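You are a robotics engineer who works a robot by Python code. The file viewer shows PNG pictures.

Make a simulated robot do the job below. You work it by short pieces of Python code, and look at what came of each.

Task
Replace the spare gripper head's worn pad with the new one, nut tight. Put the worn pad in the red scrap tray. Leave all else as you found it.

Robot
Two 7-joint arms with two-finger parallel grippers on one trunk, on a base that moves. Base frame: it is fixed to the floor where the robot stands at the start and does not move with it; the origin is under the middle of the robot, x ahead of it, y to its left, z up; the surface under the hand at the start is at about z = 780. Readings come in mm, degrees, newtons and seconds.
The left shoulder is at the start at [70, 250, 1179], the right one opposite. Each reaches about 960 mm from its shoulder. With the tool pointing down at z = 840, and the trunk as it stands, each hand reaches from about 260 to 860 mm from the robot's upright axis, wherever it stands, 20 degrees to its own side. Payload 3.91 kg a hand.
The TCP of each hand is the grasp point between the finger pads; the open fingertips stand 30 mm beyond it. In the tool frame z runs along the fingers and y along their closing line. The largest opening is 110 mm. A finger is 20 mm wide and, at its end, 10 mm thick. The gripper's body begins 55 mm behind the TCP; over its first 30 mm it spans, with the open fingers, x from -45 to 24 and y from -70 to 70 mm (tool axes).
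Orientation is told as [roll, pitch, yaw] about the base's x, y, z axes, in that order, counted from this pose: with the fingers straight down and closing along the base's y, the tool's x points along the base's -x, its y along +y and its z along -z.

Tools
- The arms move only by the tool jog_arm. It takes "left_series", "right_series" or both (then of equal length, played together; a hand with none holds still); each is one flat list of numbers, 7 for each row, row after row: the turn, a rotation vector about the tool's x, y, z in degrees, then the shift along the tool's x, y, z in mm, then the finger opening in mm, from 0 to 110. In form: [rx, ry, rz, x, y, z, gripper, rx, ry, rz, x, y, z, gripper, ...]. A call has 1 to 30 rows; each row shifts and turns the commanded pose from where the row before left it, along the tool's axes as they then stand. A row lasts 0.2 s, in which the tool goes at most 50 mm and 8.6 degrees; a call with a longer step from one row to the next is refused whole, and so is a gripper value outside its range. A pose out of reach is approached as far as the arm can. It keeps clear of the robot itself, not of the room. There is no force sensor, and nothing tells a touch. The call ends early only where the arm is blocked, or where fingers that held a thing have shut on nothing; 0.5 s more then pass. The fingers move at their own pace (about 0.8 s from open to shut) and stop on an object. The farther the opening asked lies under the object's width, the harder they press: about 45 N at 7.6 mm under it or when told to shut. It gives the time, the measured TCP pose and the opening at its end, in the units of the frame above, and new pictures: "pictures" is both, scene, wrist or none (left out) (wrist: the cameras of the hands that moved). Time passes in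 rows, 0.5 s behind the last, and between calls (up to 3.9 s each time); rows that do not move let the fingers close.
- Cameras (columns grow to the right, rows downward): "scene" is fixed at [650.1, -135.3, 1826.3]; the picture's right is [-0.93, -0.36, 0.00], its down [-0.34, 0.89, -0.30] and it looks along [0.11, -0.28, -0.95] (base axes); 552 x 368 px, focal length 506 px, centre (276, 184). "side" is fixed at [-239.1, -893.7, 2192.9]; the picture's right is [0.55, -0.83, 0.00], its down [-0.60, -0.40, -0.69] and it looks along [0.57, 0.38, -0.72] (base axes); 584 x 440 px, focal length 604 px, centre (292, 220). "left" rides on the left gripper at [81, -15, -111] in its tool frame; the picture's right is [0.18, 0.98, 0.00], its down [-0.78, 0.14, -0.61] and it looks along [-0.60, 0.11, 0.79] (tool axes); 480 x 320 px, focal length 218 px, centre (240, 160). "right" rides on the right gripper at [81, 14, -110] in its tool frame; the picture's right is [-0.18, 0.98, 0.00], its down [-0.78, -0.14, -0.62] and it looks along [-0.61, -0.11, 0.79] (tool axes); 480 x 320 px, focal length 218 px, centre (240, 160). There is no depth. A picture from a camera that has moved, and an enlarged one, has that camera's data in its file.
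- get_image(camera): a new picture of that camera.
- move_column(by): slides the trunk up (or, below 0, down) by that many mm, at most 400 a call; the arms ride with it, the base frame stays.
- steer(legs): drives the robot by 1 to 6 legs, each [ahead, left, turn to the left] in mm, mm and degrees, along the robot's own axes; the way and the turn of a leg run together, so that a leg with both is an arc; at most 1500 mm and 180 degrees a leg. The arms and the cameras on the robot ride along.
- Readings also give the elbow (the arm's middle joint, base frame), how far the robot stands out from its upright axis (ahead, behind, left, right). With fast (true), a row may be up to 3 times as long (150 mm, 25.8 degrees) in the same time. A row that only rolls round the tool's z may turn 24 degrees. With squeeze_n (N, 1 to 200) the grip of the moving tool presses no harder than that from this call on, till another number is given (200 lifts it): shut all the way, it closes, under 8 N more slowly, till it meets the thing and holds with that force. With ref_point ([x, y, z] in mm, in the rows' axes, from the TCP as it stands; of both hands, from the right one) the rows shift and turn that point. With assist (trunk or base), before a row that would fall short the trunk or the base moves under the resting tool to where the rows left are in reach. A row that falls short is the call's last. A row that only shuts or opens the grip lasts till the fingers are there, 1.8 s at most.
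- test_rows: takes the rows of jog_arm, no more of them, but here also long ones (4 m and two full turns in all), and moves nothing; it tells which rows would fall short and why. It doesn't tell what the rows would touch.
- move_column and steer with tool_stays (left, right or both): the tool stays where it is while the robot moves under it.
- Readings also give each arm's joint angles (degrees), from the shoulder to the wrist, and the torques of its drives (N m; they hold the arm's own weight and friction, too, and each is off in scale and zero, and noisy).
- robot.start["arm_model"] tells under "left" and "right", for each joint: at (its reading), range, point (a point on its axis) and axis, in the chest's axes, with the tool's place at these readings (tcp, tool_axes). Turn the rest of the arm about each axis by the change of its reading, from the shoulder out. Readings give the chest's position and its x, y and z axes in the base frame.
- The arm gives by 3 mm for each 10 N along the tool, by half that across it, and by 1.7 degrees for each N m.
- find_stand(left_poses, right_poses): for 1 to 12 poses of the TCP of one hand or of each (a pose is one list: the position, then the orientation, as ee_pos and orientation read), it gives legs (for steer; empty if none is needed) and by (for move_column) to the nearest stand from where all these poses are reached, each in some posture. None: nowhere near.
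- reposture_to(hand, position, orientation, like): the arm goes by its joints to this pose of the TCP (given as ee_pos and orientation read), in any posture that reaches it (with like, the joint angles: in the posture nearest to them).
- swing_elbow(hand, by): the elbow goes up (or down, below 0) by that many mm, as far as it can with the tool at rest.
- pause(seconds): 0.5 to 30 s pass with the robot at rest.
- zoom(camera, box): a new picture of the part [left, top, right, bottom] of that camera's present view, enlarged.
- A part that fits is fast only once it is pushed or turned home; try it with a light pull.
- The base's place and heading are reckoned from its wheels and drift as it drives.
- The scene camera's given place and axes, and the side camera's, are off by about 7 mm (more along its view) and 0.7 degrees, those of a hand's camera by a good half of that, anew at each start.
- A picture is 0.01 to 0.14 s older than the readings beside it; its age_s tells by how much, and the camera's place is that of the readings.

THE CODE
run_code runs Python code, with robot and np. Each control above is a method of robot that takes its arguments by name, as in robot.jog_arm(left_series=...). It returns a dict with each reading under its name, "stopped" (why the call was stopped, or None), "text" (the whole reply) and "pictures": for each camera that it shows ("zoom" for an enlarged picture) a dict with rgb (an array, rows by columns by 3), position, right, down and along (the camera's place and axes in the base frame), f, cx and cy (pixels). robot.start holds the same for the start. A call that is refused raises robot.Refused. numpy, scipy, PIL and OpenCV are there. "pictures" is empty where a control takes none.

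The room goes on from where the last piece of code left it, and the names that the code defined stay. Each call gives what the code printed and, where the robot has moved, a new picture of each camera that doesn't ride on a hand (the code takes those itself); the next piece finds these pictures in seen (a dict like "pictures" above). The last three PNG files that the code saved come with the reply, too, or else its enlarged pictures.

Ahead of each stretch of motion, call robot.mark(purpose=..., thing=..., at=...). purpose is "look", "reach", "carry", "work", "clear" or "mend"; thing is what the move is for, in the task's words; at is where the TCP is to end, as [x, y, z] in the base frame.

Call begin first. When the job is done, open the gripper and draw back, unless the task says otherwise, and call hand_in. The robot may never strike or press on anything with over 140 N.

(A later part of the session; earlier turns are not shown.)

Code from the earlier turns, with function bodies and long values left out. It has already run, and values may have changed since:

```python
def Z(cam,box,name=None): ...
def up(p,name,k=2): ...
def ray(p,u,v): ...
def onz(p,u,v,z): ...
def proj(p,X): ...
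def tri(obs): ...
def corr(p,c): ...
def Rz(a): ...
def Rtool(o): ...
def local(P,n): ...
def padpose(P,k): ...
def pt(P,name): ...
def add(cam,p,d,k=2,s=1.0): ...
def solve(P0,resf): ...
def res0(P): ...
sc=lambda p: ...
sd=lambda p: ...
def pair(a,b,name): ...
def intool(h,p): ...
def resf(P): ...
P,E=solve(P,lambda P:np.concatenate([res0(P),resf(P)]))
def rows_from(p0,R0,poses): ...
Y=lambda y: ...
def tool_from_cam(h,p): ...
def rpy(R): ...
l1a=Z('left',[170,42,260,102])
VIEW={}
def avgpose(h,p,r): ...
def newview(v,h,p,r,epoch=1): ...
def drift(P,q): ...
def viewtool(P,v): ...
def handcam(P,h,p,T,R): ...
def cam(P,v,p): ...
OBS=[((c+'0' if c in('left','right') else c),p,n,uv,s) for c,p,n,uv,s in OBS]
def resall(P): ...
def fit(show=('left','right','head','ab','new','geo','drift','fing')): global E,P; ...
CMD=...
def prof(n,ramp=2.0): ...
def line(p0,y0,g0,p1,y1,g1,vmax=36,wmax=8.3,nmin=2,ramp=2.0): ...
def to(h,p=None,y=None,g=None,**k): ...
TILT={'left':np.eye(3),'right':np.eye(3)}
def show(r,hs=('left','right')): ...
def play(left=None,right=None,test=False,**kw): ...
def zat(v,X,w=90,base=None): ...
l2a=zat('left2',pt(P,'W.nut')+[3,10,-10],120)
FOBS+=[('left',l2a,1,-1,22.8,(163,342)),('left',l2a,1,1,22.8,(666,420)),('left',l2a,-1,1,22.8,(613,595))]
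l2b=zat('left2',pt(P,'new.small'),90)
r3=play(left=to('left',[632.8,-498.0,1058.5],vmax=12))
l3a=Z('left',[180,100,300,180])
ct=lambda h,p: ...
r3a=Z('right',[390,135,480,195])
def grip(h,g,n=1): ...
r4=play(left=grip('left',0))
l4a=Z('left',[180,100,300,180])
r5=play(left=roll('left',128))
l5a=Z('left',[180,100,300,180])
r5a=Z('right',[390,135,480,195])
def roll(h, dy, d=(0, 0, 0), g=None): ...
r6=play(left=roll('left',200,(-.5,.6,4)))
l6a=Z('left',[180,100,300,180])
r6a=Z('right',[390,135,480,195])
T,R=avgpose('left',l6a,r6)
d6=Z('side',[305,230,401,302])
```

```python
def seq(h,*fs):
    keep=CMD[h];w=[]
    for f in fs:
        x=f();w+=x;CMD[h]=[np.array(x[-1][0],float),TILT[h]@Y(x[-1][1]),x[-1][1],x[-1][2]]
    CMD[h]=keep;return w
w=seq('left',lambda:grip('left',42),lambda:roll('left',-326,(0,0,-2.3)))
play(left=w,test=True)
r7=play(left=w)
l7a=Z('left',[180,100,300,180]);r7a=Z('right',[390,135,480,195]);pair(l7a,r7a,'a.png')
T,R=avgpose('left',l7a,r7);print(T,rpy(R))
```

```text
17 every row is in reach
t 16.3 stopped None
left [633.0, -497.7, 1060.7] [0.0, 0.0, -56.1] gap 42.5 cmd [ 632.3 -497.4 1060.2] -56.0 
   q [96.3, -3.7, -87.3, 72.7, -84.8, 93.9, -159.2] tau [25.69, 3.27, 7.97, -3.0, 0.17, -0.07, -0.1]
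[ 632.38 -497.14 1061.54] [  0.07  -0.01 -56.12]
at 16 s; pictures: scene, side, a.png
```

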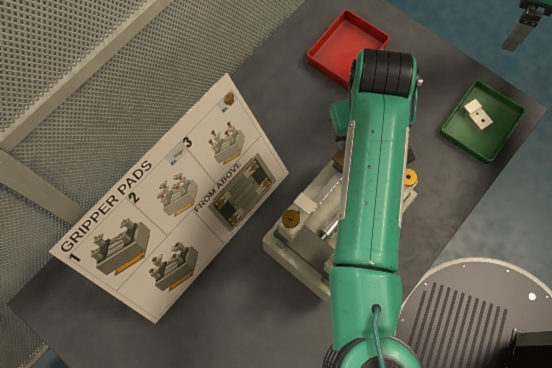

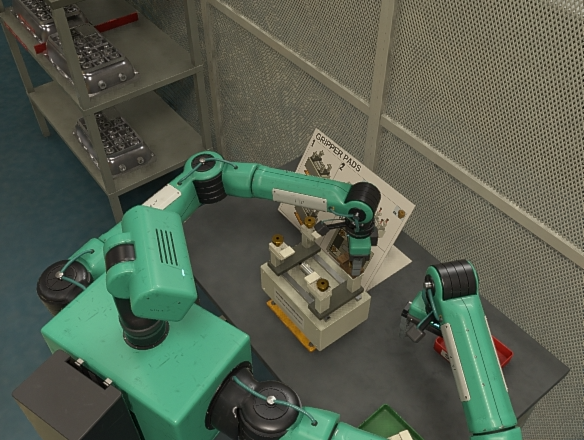

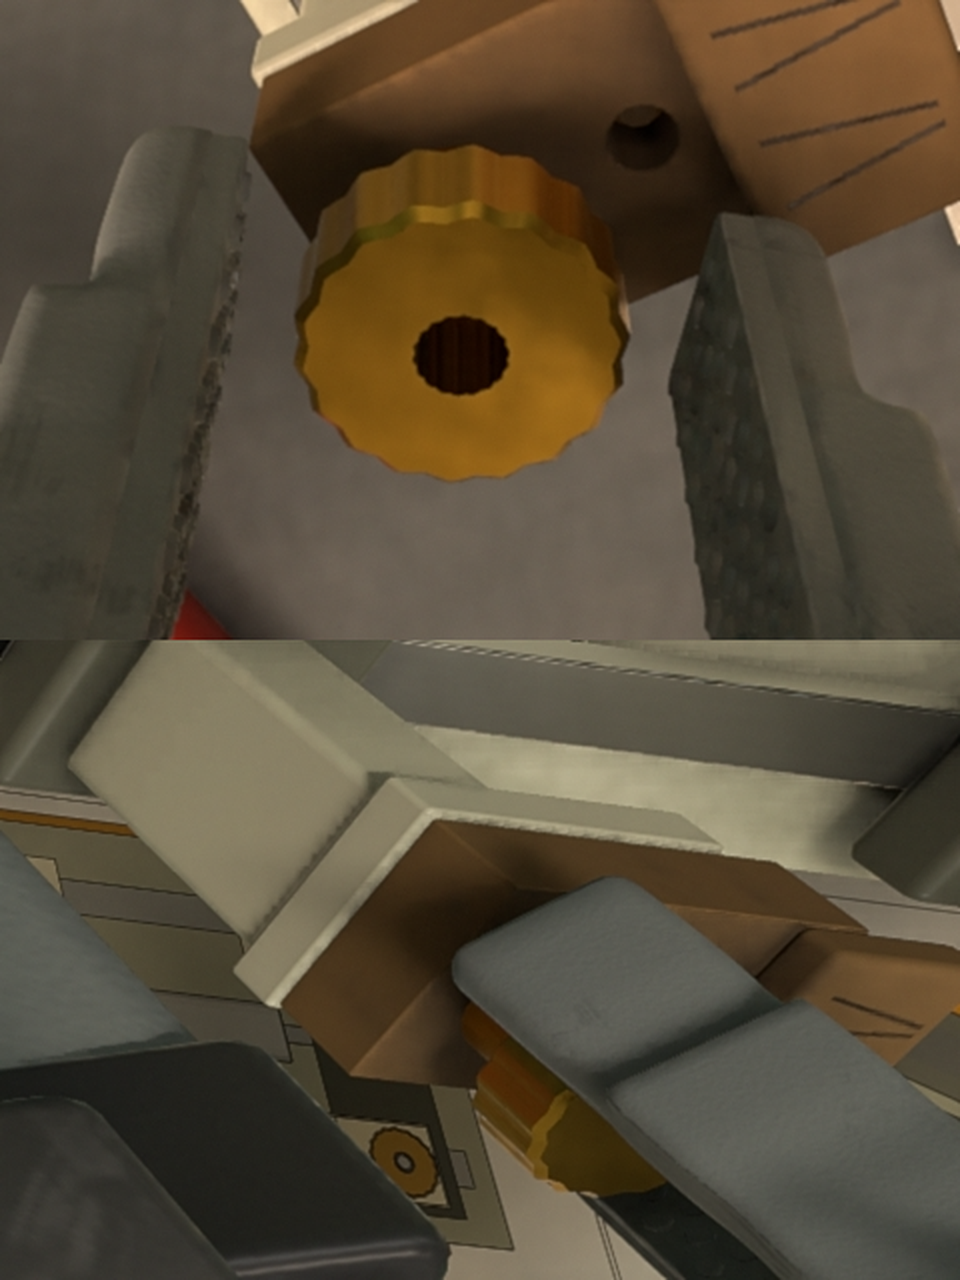

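```python
def nudge(h,d,g=None):
    p,_,y,g0=CMD[h];return [(p+np.array(d,float),y,g0 if g is None else g)]
w=seq('left',lambda:nudge('left',(0.1,-0.9,0),38),lambda:grip('left',0),lambda:roll('left',326,(0,0.9,5.3)))
r8=play(left=w)
l8a=Z('left',[180,100,300,180]);r8a=Z('right',[390,135,480,195]);pair(l8a,r8a,'a.png')
T,R=avgpose('left',l8a,r8);print(T,rpy(R))
```

```text
t 20.8 stopped None
left [632.4, -498.1, 1061.4] [-0.1, -0.1, -90.0] gap 28.8 cmd [ 632.4 -497.4 1065.5] 270.0 
   q [109.7, -5.1, -105.1, 72.8, -66.2, 80.3, 163.4] tau [31.62, 8.58, 10.74, -7.58, 0.18, -0.05, -0.06]
[ 632.17 -497.75 1061.69] [ -0.06  -0.08 -90.  ]
at 21 s; pictures: scene, side, a.png
```

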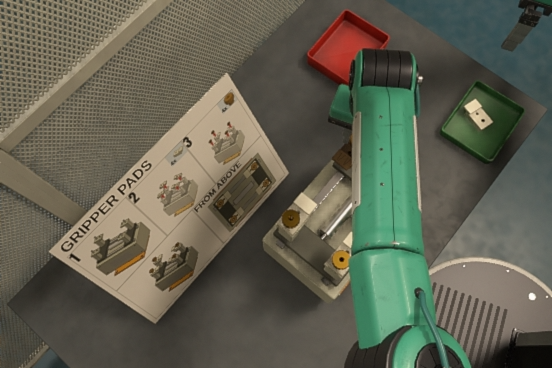

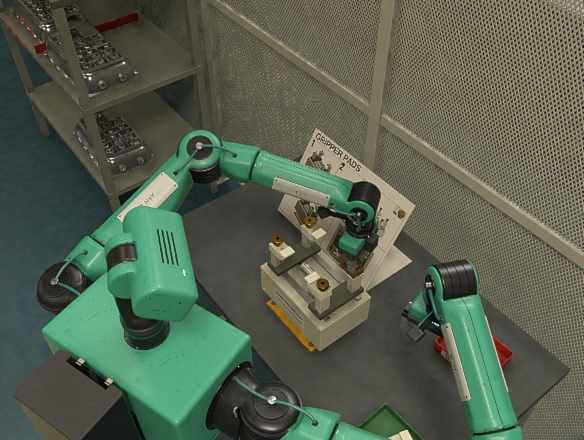

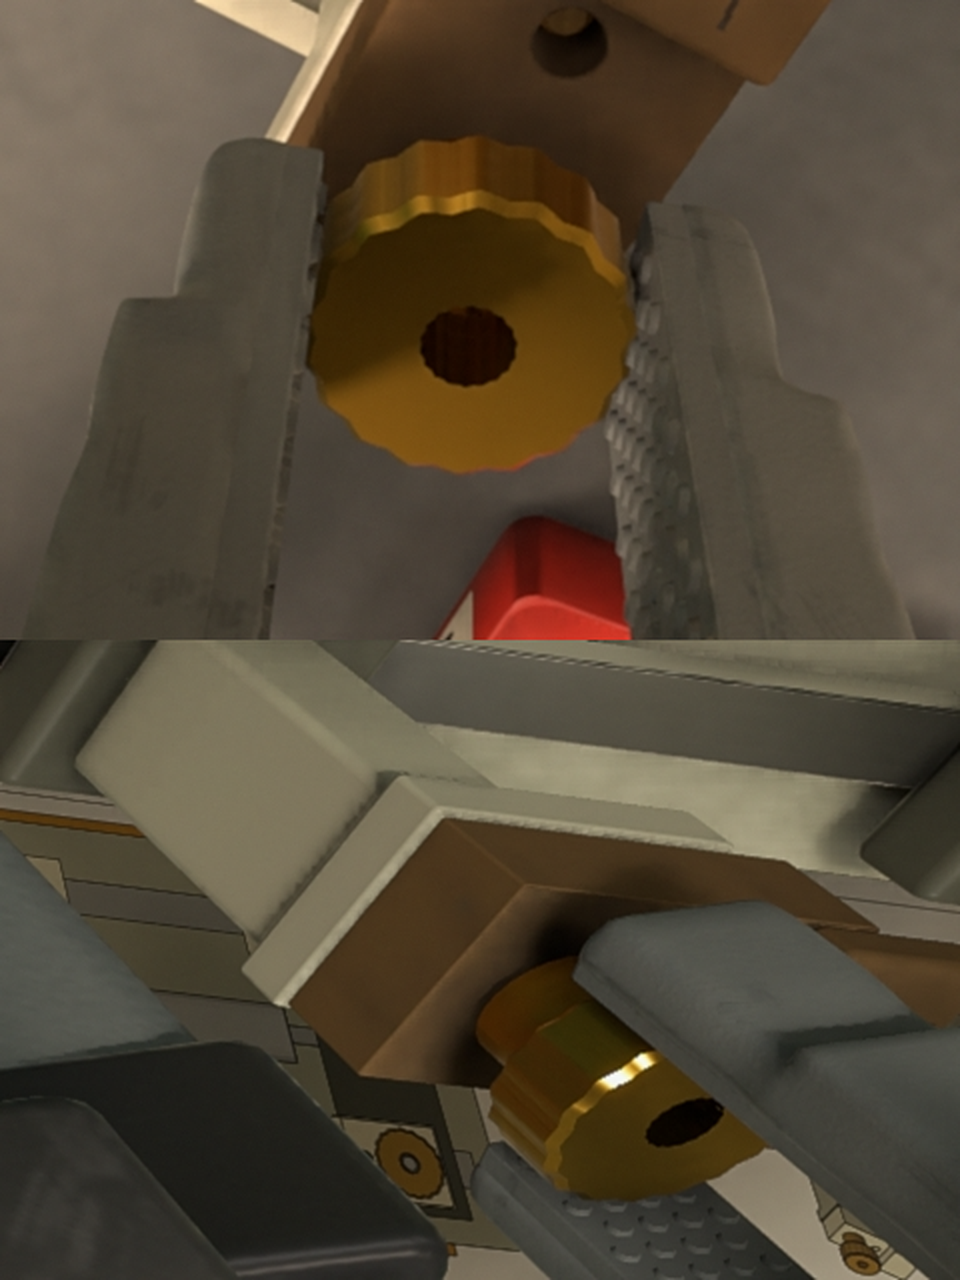

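```python
r=play(left=seq('left',lambda:grip('left',42),lambda:roll('left',-326,(0,-0.9,-4.1))))
l9o=Z('left',[180,100,300,180])
r9=play(left=seq('left',lambda:grip('left',0),lambda:roll('left',326,(0,0.9,5.6))))
l9a=Z('left',[180,100,300,180]);r9a=Z('right',[390,135,480,195]);pair(l9a,r9a,'a.png')
T,R=avgpose('left',l9a,r9);print(T,rpy(R))
```

```text
t 24.8 stopped None
left [632.6, -498.2, 1061.4] [-0.3, 0.0, -56.3] gap 41.9 cmd [ 632.4 -498.3 1061.4] -56.0 
   q [96.3, -3.9, -86.8, 72.3, -84.9, 94.4, -159.5] tau [25.73, 2.69, 7.45, -2.84, 0.14, -0.1, -0.03]
t 29.2 stopped None
left [631.3, -498.5, 1063.2] [-0.1, 0.2, -90.1] gap 29.0 cmd [ 632.4 -497.4 1067. ] 270.0 
   q [109.3, -5.1, -104.4, 72.6, -66.8, 81.2, 163.4] tau [31.95, 8.01, 11.65, -7.39, 0.22, 0.0, -0.07]
[ 631.78 -497.97 1063.12] [ -0.01   0.2  -90.09]
at 29 s; pictures: scene, side, a.png
```

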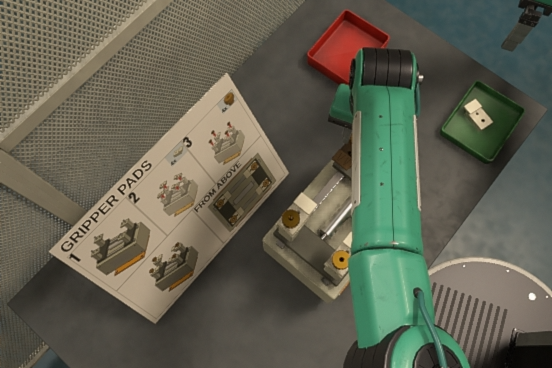

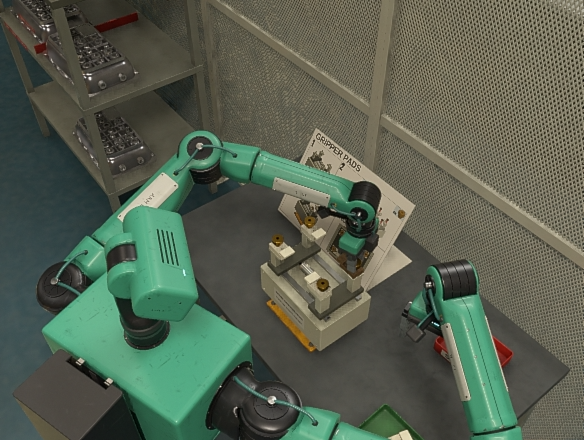

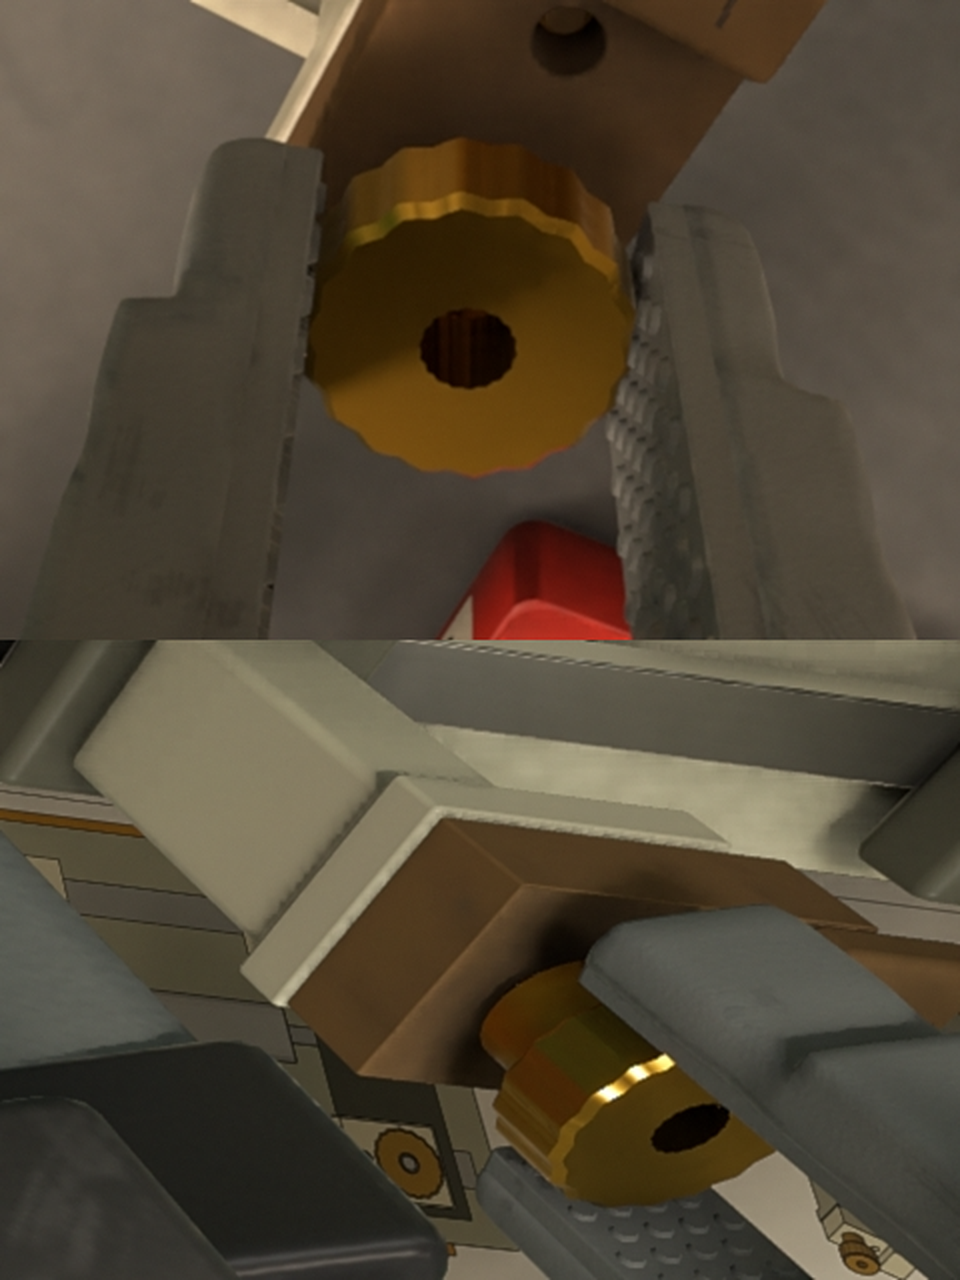

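```python
r=play(left=seq('left',lambda:grip('left',42),lambda:roll('left',-326,(0,-0.9,-4.4))))
l10o=Z('left',[180,100,300,180])
r10=play(left=seq('left',lambda:grip('left',0),lambda:roll('left',326,(0,0.9,5.6))))
l10a=Z('left',[180,100,300,180]);r10a=Z('right',[390,135,480,195]);pair(l10a,r10a,'a.png')
T,R=avgpose('left',l10a,r10);print(T,rpy(R))
```

```text
t 33.5 stopped None
left [631.9, -496.9, 1063.6] [0.0, 0.0, -56.1] gap 41.8 cmd [ 632.4 -498.3 1062.6] -56.0 
   q [96.3, -3.9, -86.6, 72.4, -85.1, 94.6, -159.2] tau [25.76, 2.32, 8.09, -3.37, 0.27, -0.07, -0.08]
t 37.5 stopped None
left [632.0, -498.1, 1065.8] [0.0, 0.1, -90.1] gap 29.0 cmd [ 632.4 -497.4 1068.2] 270.0 
   q [108.9, -5.0, -103.7, 72.5, -67.4, 81.7, 163.6] tau [30.41, 7.53, 10.42, -7.01, 0.22, 0.15, -0.04]
[ 632.23 -498.2  1064.56] [ -0.04   0.11 -90.09]
at 38 s; pictures: scene, side, a.png
```

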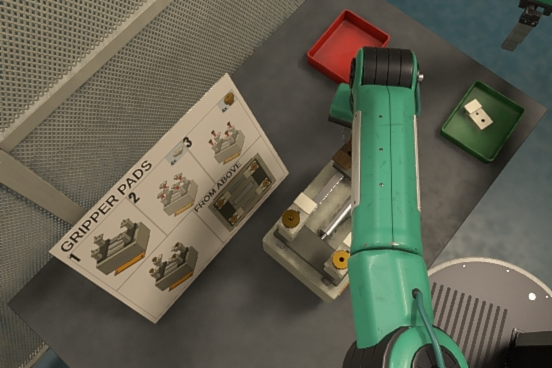

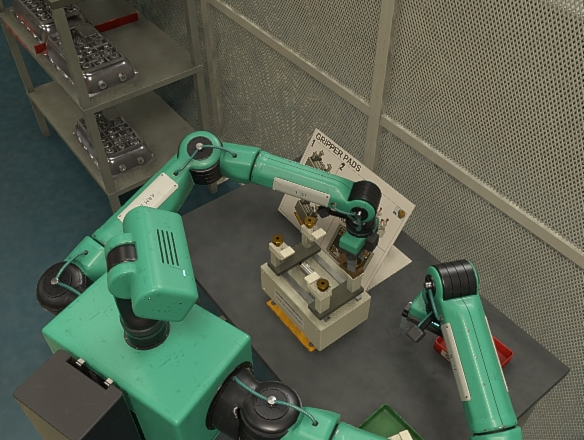

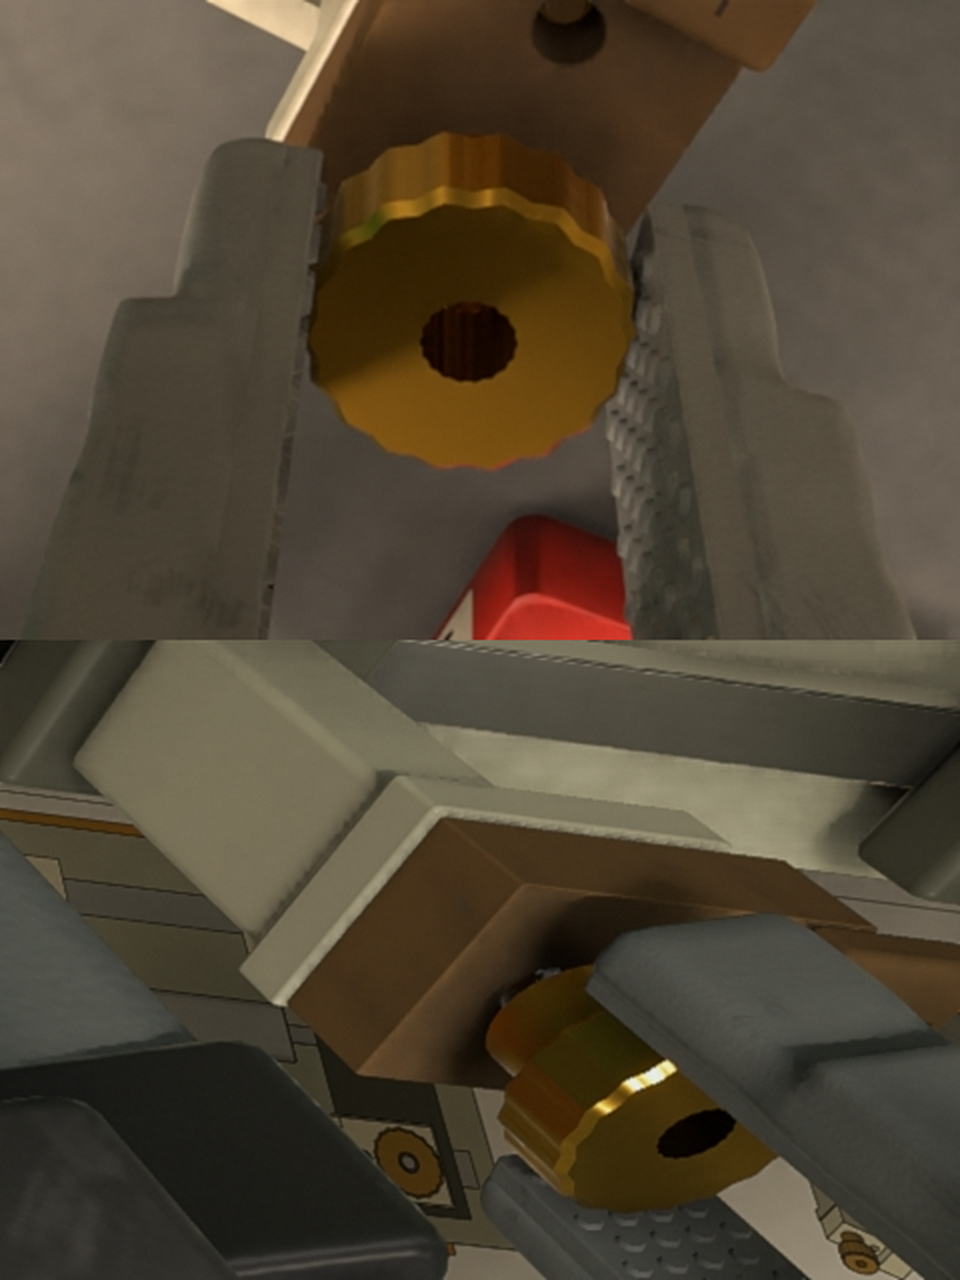

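```python
r=play(left=seq('left',lambda:grip('left',42),lambda:roll('left',-326,(0,-0.8,-4.5))))
l11o=Z('left',[180,100,300,180])
r11=play(left=seq('left',lambda:grip('left',0),lambda:roll('left',326,(0,0.8,5.6))))
l11a=Z('left',[180,100,300,180]);r11a=Z('right',[390,135,480,195]);pair(l11a,r11a,'a.png')
T,R=avgpose('left',l11a,r11);print(T,rpy(R))
```

```text
t 41.9 stopped None
left [631.6, -497.7, 1065.5] [-0.2, 0.2, -56.1] gap 42.0 cmd [ 632.4 -498.2 1063.7] -56.0 
   q [96.2, -3.9, -86.3, 72.3, -85.0, 94.9, -159.3] tau [25.56, 3.3, 8.26, -2.1, 0.1, -0.11, -0.03]
t 46.0 stopped None
left [631.3, -496.2, 1070.7] [0.1, 0.0, -90.2] gap 28.5 cmd [ 632.4 -497.4 1069.3] 270.0 
   q [108.9, -4.7, -103.0, 72.5, -67.8, 82.3, 163.6] tau [25.54, 6.76, 7.47, -6.63, 0.26, -0.08, -0.16]
[ 631.39 -496.28 1070.23] [  0.06   0.02 -90.16]
at 46 s; pictures: scene, side, a.png
```

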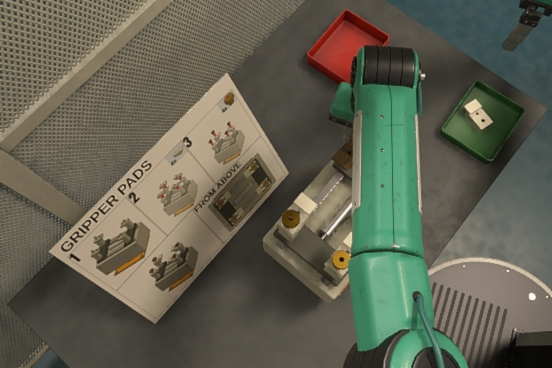

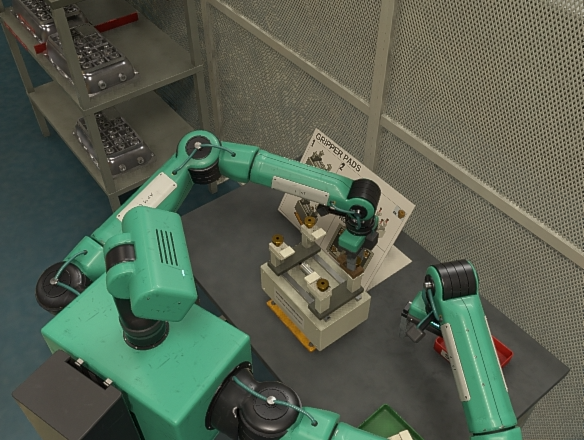

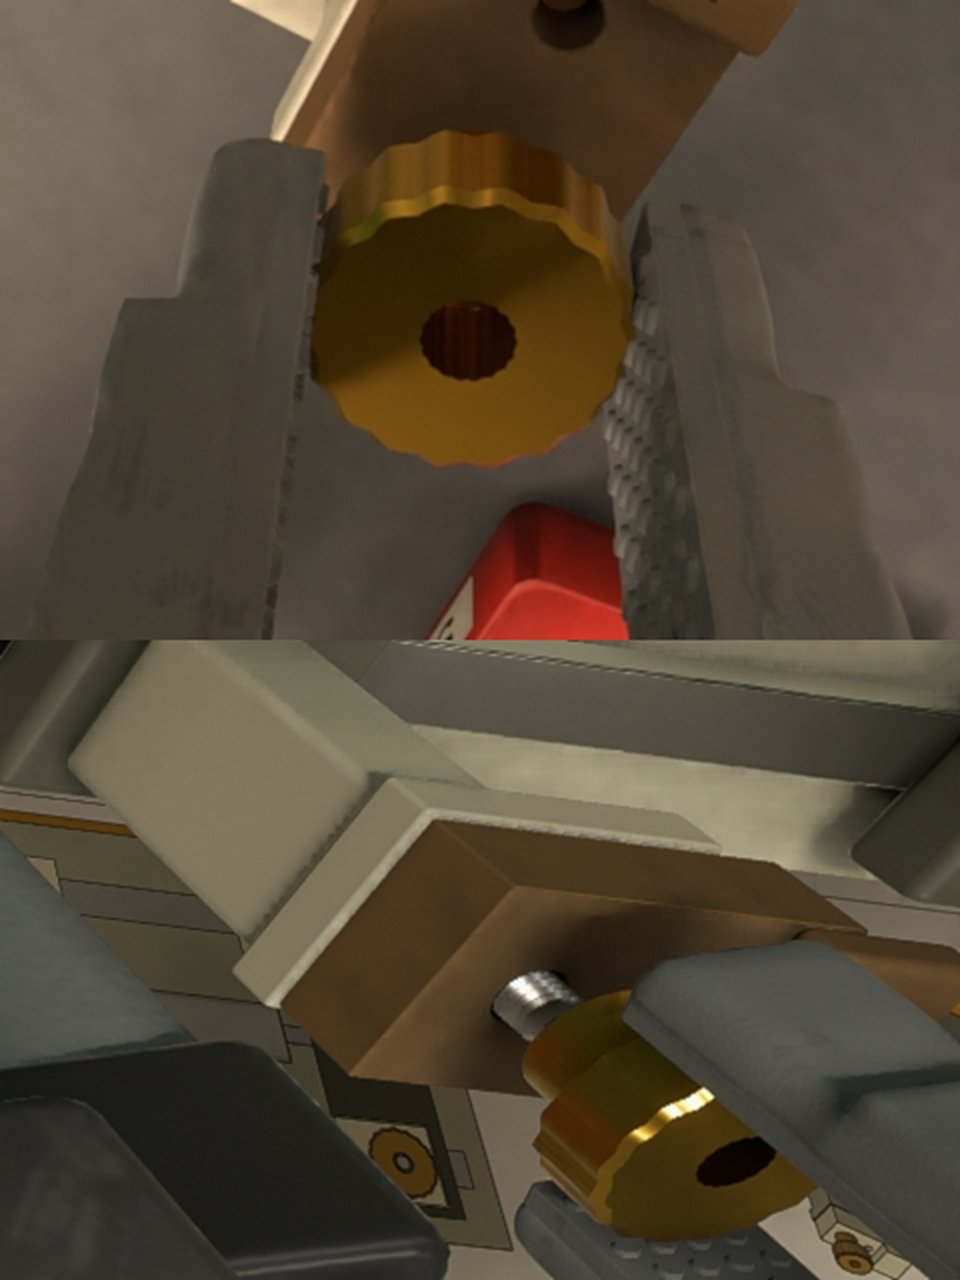

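```python
L11=robot.get_image(camera='left')['pictures']['left'];l11b=Z('left',[180,60,300,140])
def path(h,vias,rad=40,vmax=42,wmax=8.3,v0=6,v1=5,acc=3.6):
    p0,_,y0,g0=CMD[h]
    K=np.array([[*p0,y0,g0]]+[[*p,y,g] for p,y,g in vias],float)
    pts=[K[0]];cur=K[0];t=np.linspace(0,1,101)[1:,None]
    for i in range(1,len(K)-1):
        a,b,c=K[i-1:i+2];la=np.linalg.norm((b-a)[:3]);lc=np.linalg.norm((c-b)[:3])
        A=b+(a-b)*min(.5,rad/la);C=b+(c-b)*min(.5,rad/lc)
        pts+=list(cur+(A-cur)*t)+list((1-t)**2*A+2*t*(1-t)*b+t**2*C);cur=C
    pts+=list(cur+(K[-1]-cur)*t);pts=np.array(pts)
    ds=np.linalg.norm(np.diff(pts[:,:3],axis=0),axis=1);s=np.cumsum(ds)-ds/2;S=ds.sum()
    v=np.minimum(vmax,np.minimum(np.sqrt(v0**2+acc**2*s),np.sqrt(v1**2+acc**2*np.maximum(S-s,0))))
    c=np.r_[0,np.cumsum(np.maximum(ds/v,abs(np.diff(pts[:,3]))/wmax)+1e-9)]
    n=int(np.ceil(c[-1]));q=np.stack([np.interp(np.arange(1,n+1)*c[-1]/n,c,pts[:,k]) for k in range(5)],1)
    return [(x[:3],x[3],x[4]) for x in q]
w=path('left',[([632.4,-497.4,1105],270,0),([530,-270,1115],270,0)])
for x in w:print(x)
play(left=w,test=True)
robot.mark(purpose='carry',thing='the nut',at=[530,-270,1115])
r12=play(left=w)
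r12a=Z('right',[390,135,480,195]);up(r12a,'a.png')
s12=Z('scene',[320,120,410,180]);up(s12,'b.png')
d12=Z('side',[305,230,401,302]);up(d12,'c.png')
```

```text
(array([ 632.4 , -497.4 , 1077.99]), np.float64(270.0), np.float64(0.0))
(array([ 631.98, -496.46, 1092.46]), np.float64(269.99999999999994), np.float64(0.0))
(array([ 625.25, -481.53, 1103.63]), np.float64(270.0), np.float64(0.0))
(array([ 614.5 , -457.65, 1106.75]), np.float64(270.0), np.float64(0.0))
(array([ 601.23, -428.18, 1108.04]), np.float64(270.0), np.float64(0.0))
(array([ 585.58, -393.42, 1109.57]), np.float64(270.0), np.float64(0.0))
(array([ 570.25, -359.39, 1111.07]), np.float64(270.0), np.float64(0.0))
(array([ 557.35, -330.74, 1112.33]), np.float64(270.0), np.float64(0.0))
(array([ 546.88, -307.49, 1113.35]), np.float64(270.0), np.float64(0.0))
(array([ 538.84, -289.62, 1114.14]), np.float64(270.0), np.float64(0.0))
(array([ 533.22, -277.15, 1114.69]), np.float64(270.0), np.float64(0.0))
(array([ 530., -270., 1115.]), np.float64(270.0), np.float64(0.0))
12 every row is in reach
t 48.9 stopped None
left [528.5, -269.5, 1115.6] [0.0, 0.1, -90.2] gap 28.5 cmd [ 530. -270. 1115.] 270.0 
   q [118.2, 30.4, -101.8, 114.4, -66.8, 83.1, 170.1] tau [21.47, 1.37, 7.73, -6.4, 0.24, -0.04, -0.13]
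at 49 s; pictures: scene, side, a.png, b.png, c.png
```

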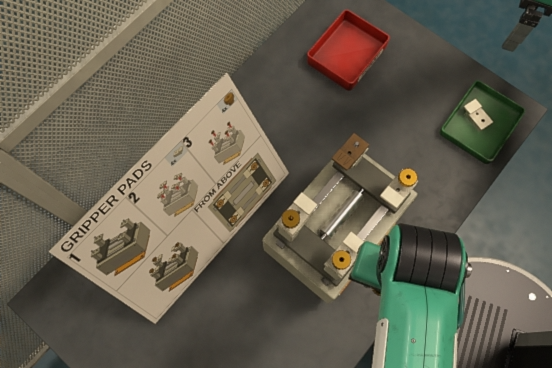

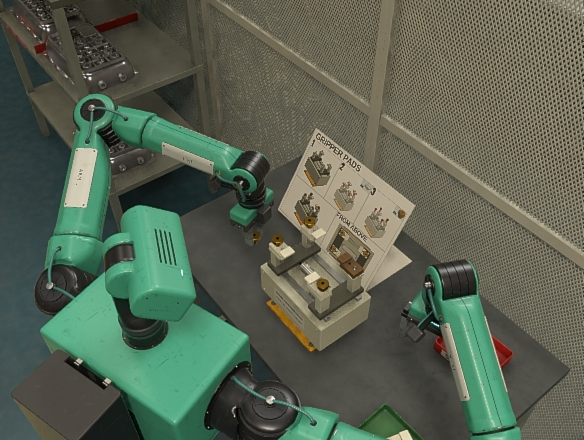

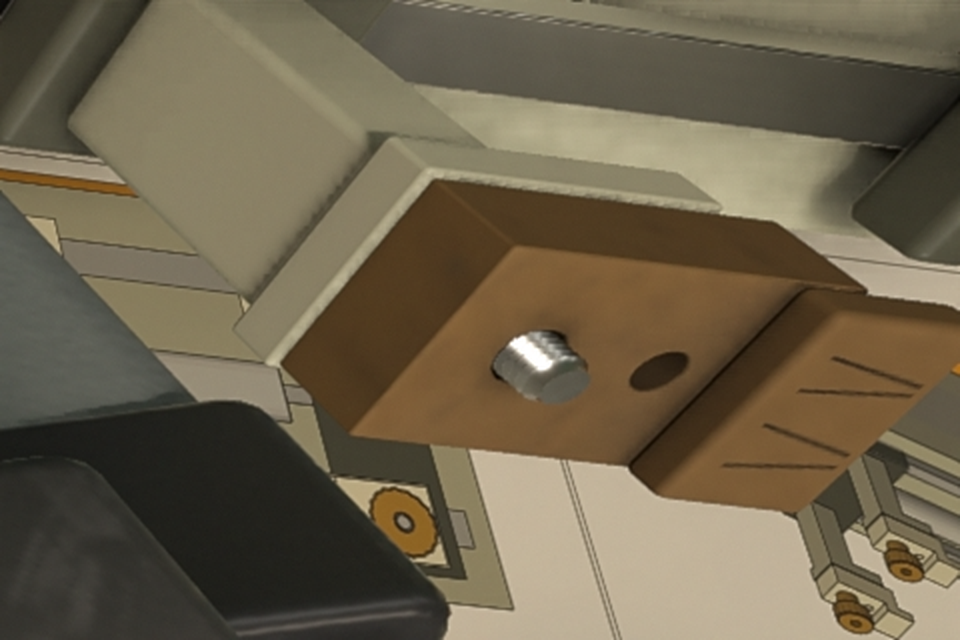

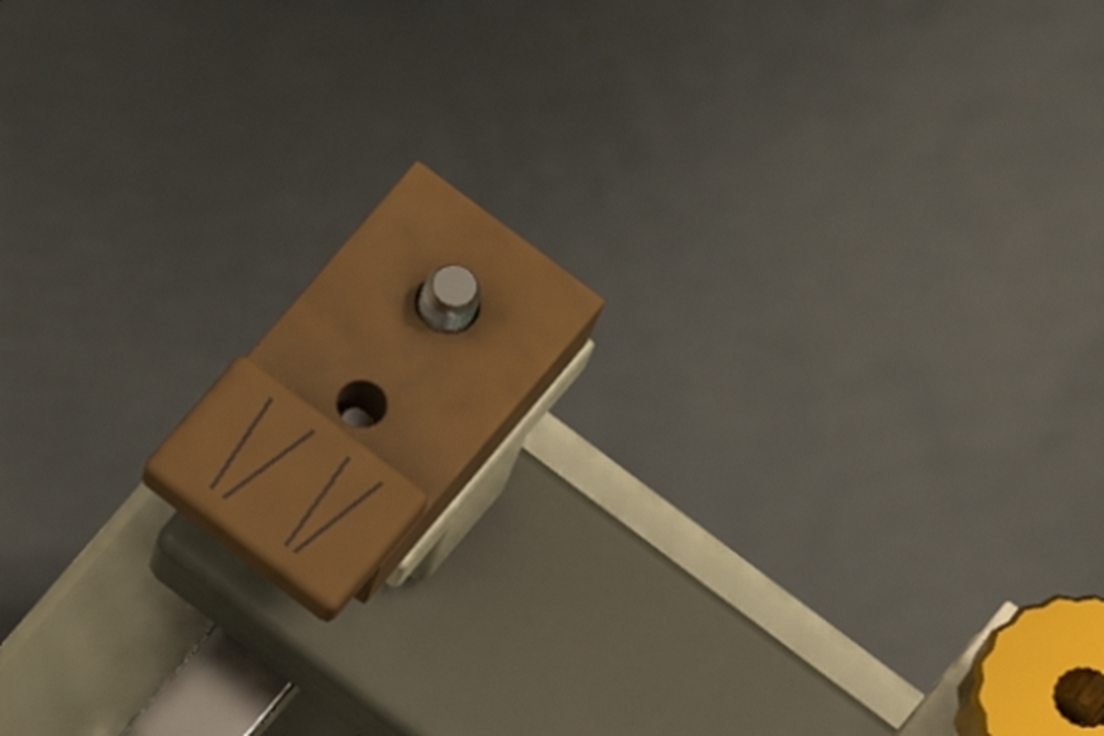

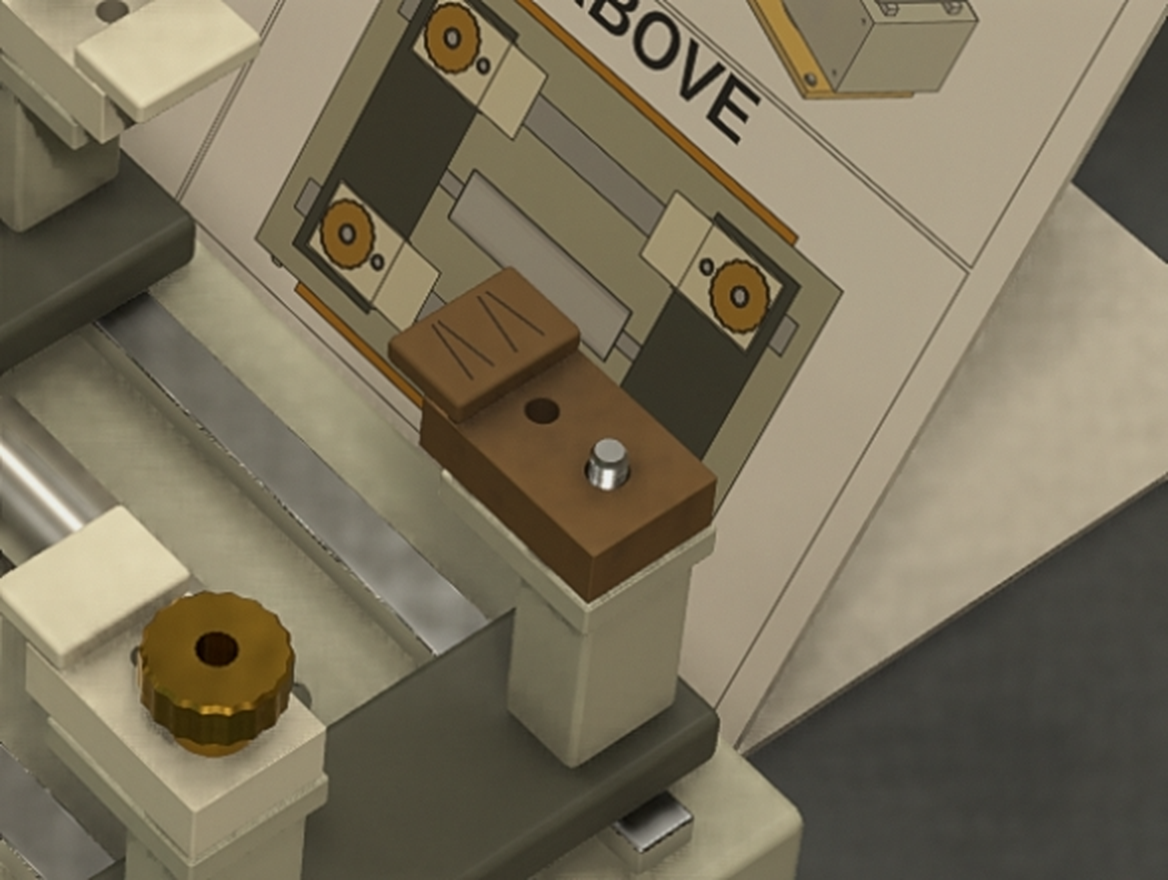

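```python
add('scene',s12,{'W.htm':(417,160),'W.big':(448,301)})
add('side',d12,{'W.small':(542,411),'W.big':(607,473)})
P['stud']=pt(P,'W.big')+[0,0,7]
add('scene',s12,{'stud':(455,286)});add('side',d12,{'stud':(610,450)});add('right1',r12a,{'stud':(565,387),'W.small':(659,372)})
for i,(a,b,c) in enumerate([((271,399),(543,333),(724,465)),((313,431),(515,351),(764,425)),((348,458),(487,367),(799,391)),((382,482),(473,379),(833,358))]):
    P['m%d'%i]=pt(P,'W.small')+[0,10,6];add('scene',s12,{'m%d'%i:a});add('side',d12,{'m%d'%i:b});add('right1',r12a,{'m%d'%i:c})
add('left1',l1a,{'m0':(531,498),'m1':(558,447),'m2':(579,404),'m3':(600,363)})
add('left2',l2a,{'m0':(685,284),'m1':(656,225),'m2':(631,176),'m3':(607,127)})
add('left3',l3a,{'m0':(795,194),'m1':(762,131),'m2':(735,77),'m3':(708,23)})
fit(('left','right','head','new','geo','stud'))
o,Rw=padpose(P,'W');G=o+Rw@[11,0,0];print(G)
w=path('right',[([G[0],G[1],1110],-108.9,54),([G[0],G[1],1066],-108.9,54)],rad=44)
play(right=w,test=True)
robot.mark(purpose='reach',thing='the worn pad',at=[float(G[0]),float(G[1]),1037])
r13=play(right=w)
R13=robot.get_image(camera='right')['pictures']['right'];up(R13,'a.png')
newview('right13','right',R13,r13);print(VIEW['right13'][1],rpy(VIEW['right13'][2]))
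r13a=zat('right13',G+Rw@[6,0,0],120);up(r13a,'b.png')
for n in('stud','W.small','W.htp','W.htm','m0','m3'):print(n,proj(cam(P,'right13',r13a),pt(P,n))*2)
```

```text
left [ 0.83 -1.1  -5.19 -0.03  0.18  0.25] +- [0.29 0.4  0.81 0.11 0.09 0.07]
right [-1.24 -0.3   2.37  0.27  0.04  0.36] +- [0.31 0.48 0.76 0.14 0.09 0.07]
head [ 632.44 -497.48 1019.24   71.09] +- [0.49 0.37 0.87 0.1 ]
new [ 382.93 -754.9   799.59  -36.04] +- [0.78 0.72 1.34 0.22]
geo [16.84 14.92 37.78 15.31 20.08 23.4 ] +- [0.06 0.09 0.14 0.14 0.11 0.17]
stud [ 632.32 -497.37 1026.14] +- [0.53 0.41 0.9 ]
side W.hbp [-0.86  1.61]
scene NL.htp [ 1.01 -1.74]
scene NL.htm [ 1.64 -1.07]
right1 W.htm [ 1.68 -0.5 ]
side m2 [ 3.07 -0.96]
[ 636.01 -487.08 1019.24]
17 every row is in reach
t 53.5 stopped None
right [636.2, -486.5, 1067.2] [0.2, -0.1, -109.0] gap 53.1 cmd [ 636.01 -487.08 1066.  ] -108.9 
   q [96.3, 36.0, -86.4, 101.3, -83.9, 96.1, -5.4] tau [22.73, -0.46, 9.78, -0.69, 0.04, 0.13, -0.1]
[ 636.5  -486.51 1067.19] [   0.23   -0.1  -108.92]
stud [510.03 504.07]
W.small [473.93 291.11]
W.htp [382.15 610.44]
W.htm [688.95 561.77]
m0 [552.71 201.84]
m3 [337.74 241.58]
at 54 s; pictures: scene, side, a.png, b.png
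```

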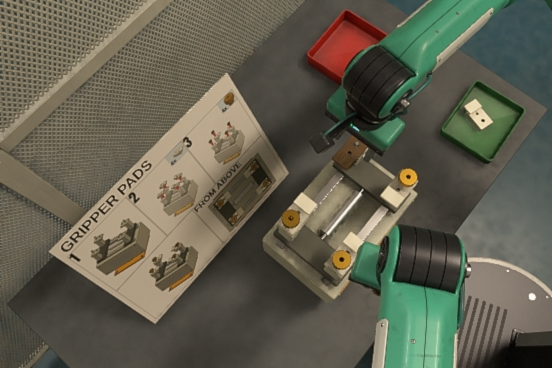

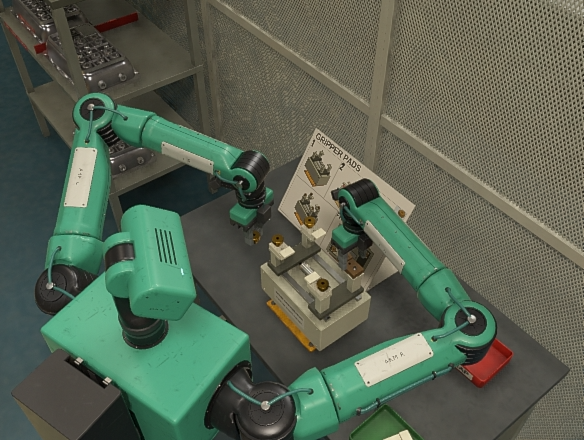

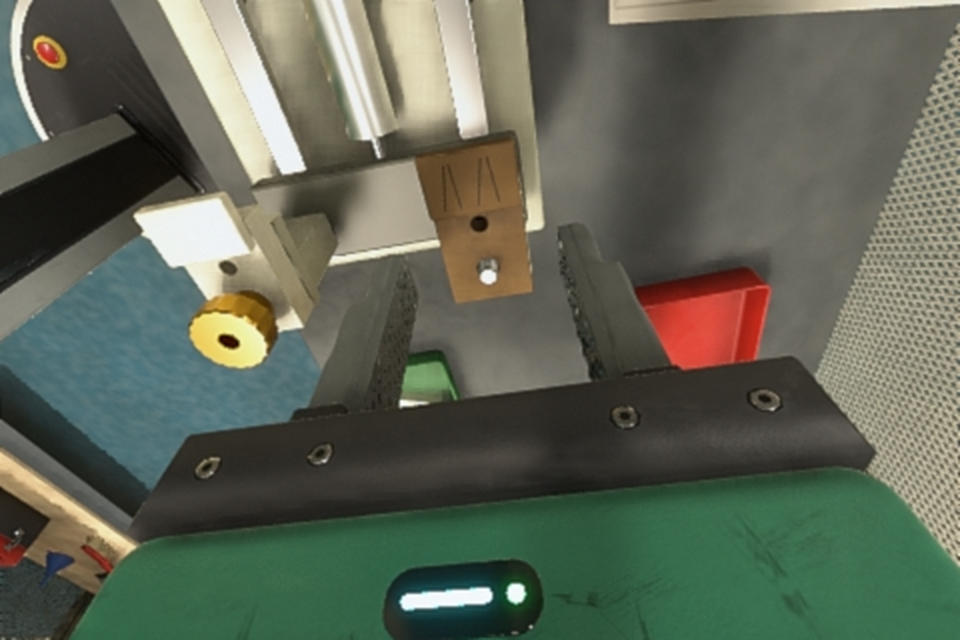

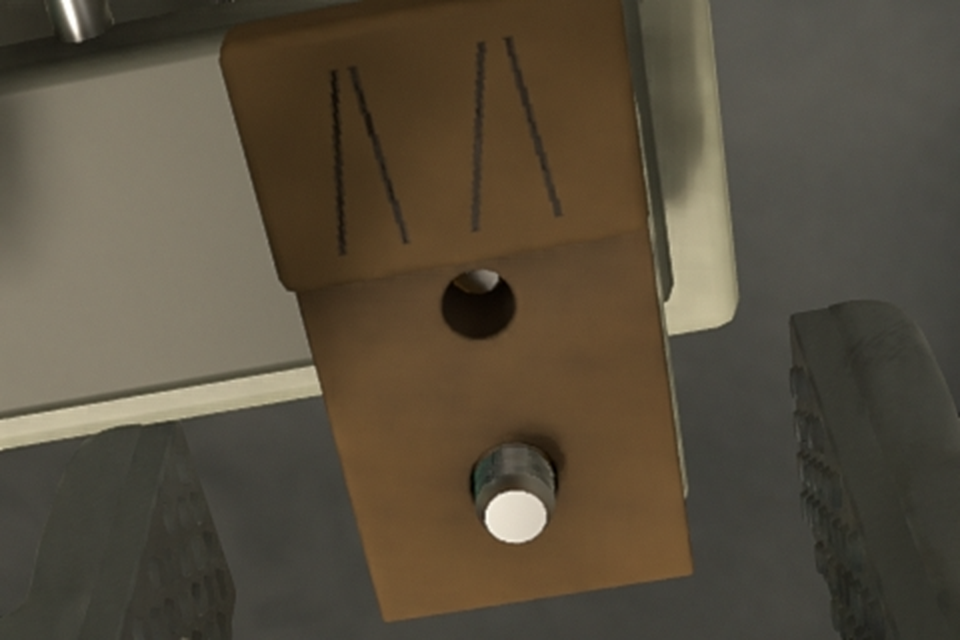

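```python
OBS=[o for o in OBS if not(o[0]=='side' and o[2]=='m2')]
add('right13',r13a,{'stud':(515,517),'W.small':(479,304),'W.htp':(385,622),'W.htm':(693,574),'m0':(559,216),'m1':(475,232),'m2':(406,243),'m3':(343,255)})
FOBS+=[('right',r13a,1,1,26.8,(790,315)),('right',r13a,1,-1,26.8,(177,421)),('right',r13a,-1,-1,26.8,(237,594))]
r13b=Z('right',[60,110,180,190]);up(r13b,'c.png')
fit(('right','head','stud'))
o,Rw=padpose(P,'W');G=o+Rw@[11,0,0];T,R=viewtool(P,'right13');print(G,T,rpy(R))
tgt=np.array([*(G[:2]+0.7*(CMD['right'][0]-T)[:2]),G[2]+17.0]);print(tgt)
r14=play(right=to('right',tgt,g=46,vmax=12))
r14a=Z('right',[170,85,320,185])
r15=play(right=grip('right',0))
r15a=Z('right',[170,85,320,185]);pair(r14a,r15a,'a.png')
r15b=Z('right',[30,130,150,210]);r15c=Z('right',[200,120,290,180]);pair(r15b,r15c,'b.png')
R15=robot.get_image(camera='right')['pictures']['right']
r15d=Z('right',[60,0,300,160]);r15e=Z('right',[240,0,480,160])
s15=Z('scene',[320,120,410,180]);d15=Z('side',[305,230,401,302])
T,R=avgpose('right',R15,r15);print(T,rpy(R))
```

```text
right [-1.3  -0.31  2.45  0.28  0.05  0.37] +- [0.28 0.46 0.65 0.13 0.09 0.06]
head [ 632.34 -497.74 1019.48   71.07] +- [0.32 0.34 0.7  0.09]
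stud [ 632.22 -497.66 1026.4 ] +- [0.35 0.36 0.72]
side W.htm [ 1.62 -0.5 ]
scene NL.htp [ 1.02 -1.73]
scene NL.htm [ 1.66 -1.05]
right1 W.htm [ 1.72 -0.48]
[ 635.91 -487.33 1019.48] [ 636.52 -485.75 1066.7 ] [   0.23   -0.09 -108.91]
[ 635.55 -488.26 1036.48]
t 54.6 stopped None
right [635.3, -487.1, 1036.8] [0.1, -0.2, -109.0] gap 46.0 cmd [ 635.55 -488.26 1036.48] -108.9 
   q [94.8, 36.5, -88.8, 102.1, -85.7, 93.3, -5.5] tau [21.97, -0.37, 9.7, -0.47, -0.09, 0.01, -0.17]
t 55.2 stopped None
right [635.1, -486.8, 1036.7] [0.0, -0.3, -109.0] gap 33.4 cmd [ 635.55 -488.26 1036.48] -108.9 
   q [94.8, 36.5, -88.8, 102.1, -85.6, 93.3, -5.4] tau [22.33, -1.39, 10.05, -0.78, 0.03, 0.08, -0.1]
[ 635.32 -487.06 1037.06] [   0.02   -0.26 -108.91]
at 55 s; pictures: scene, side, c.png, a.png, b.png
```

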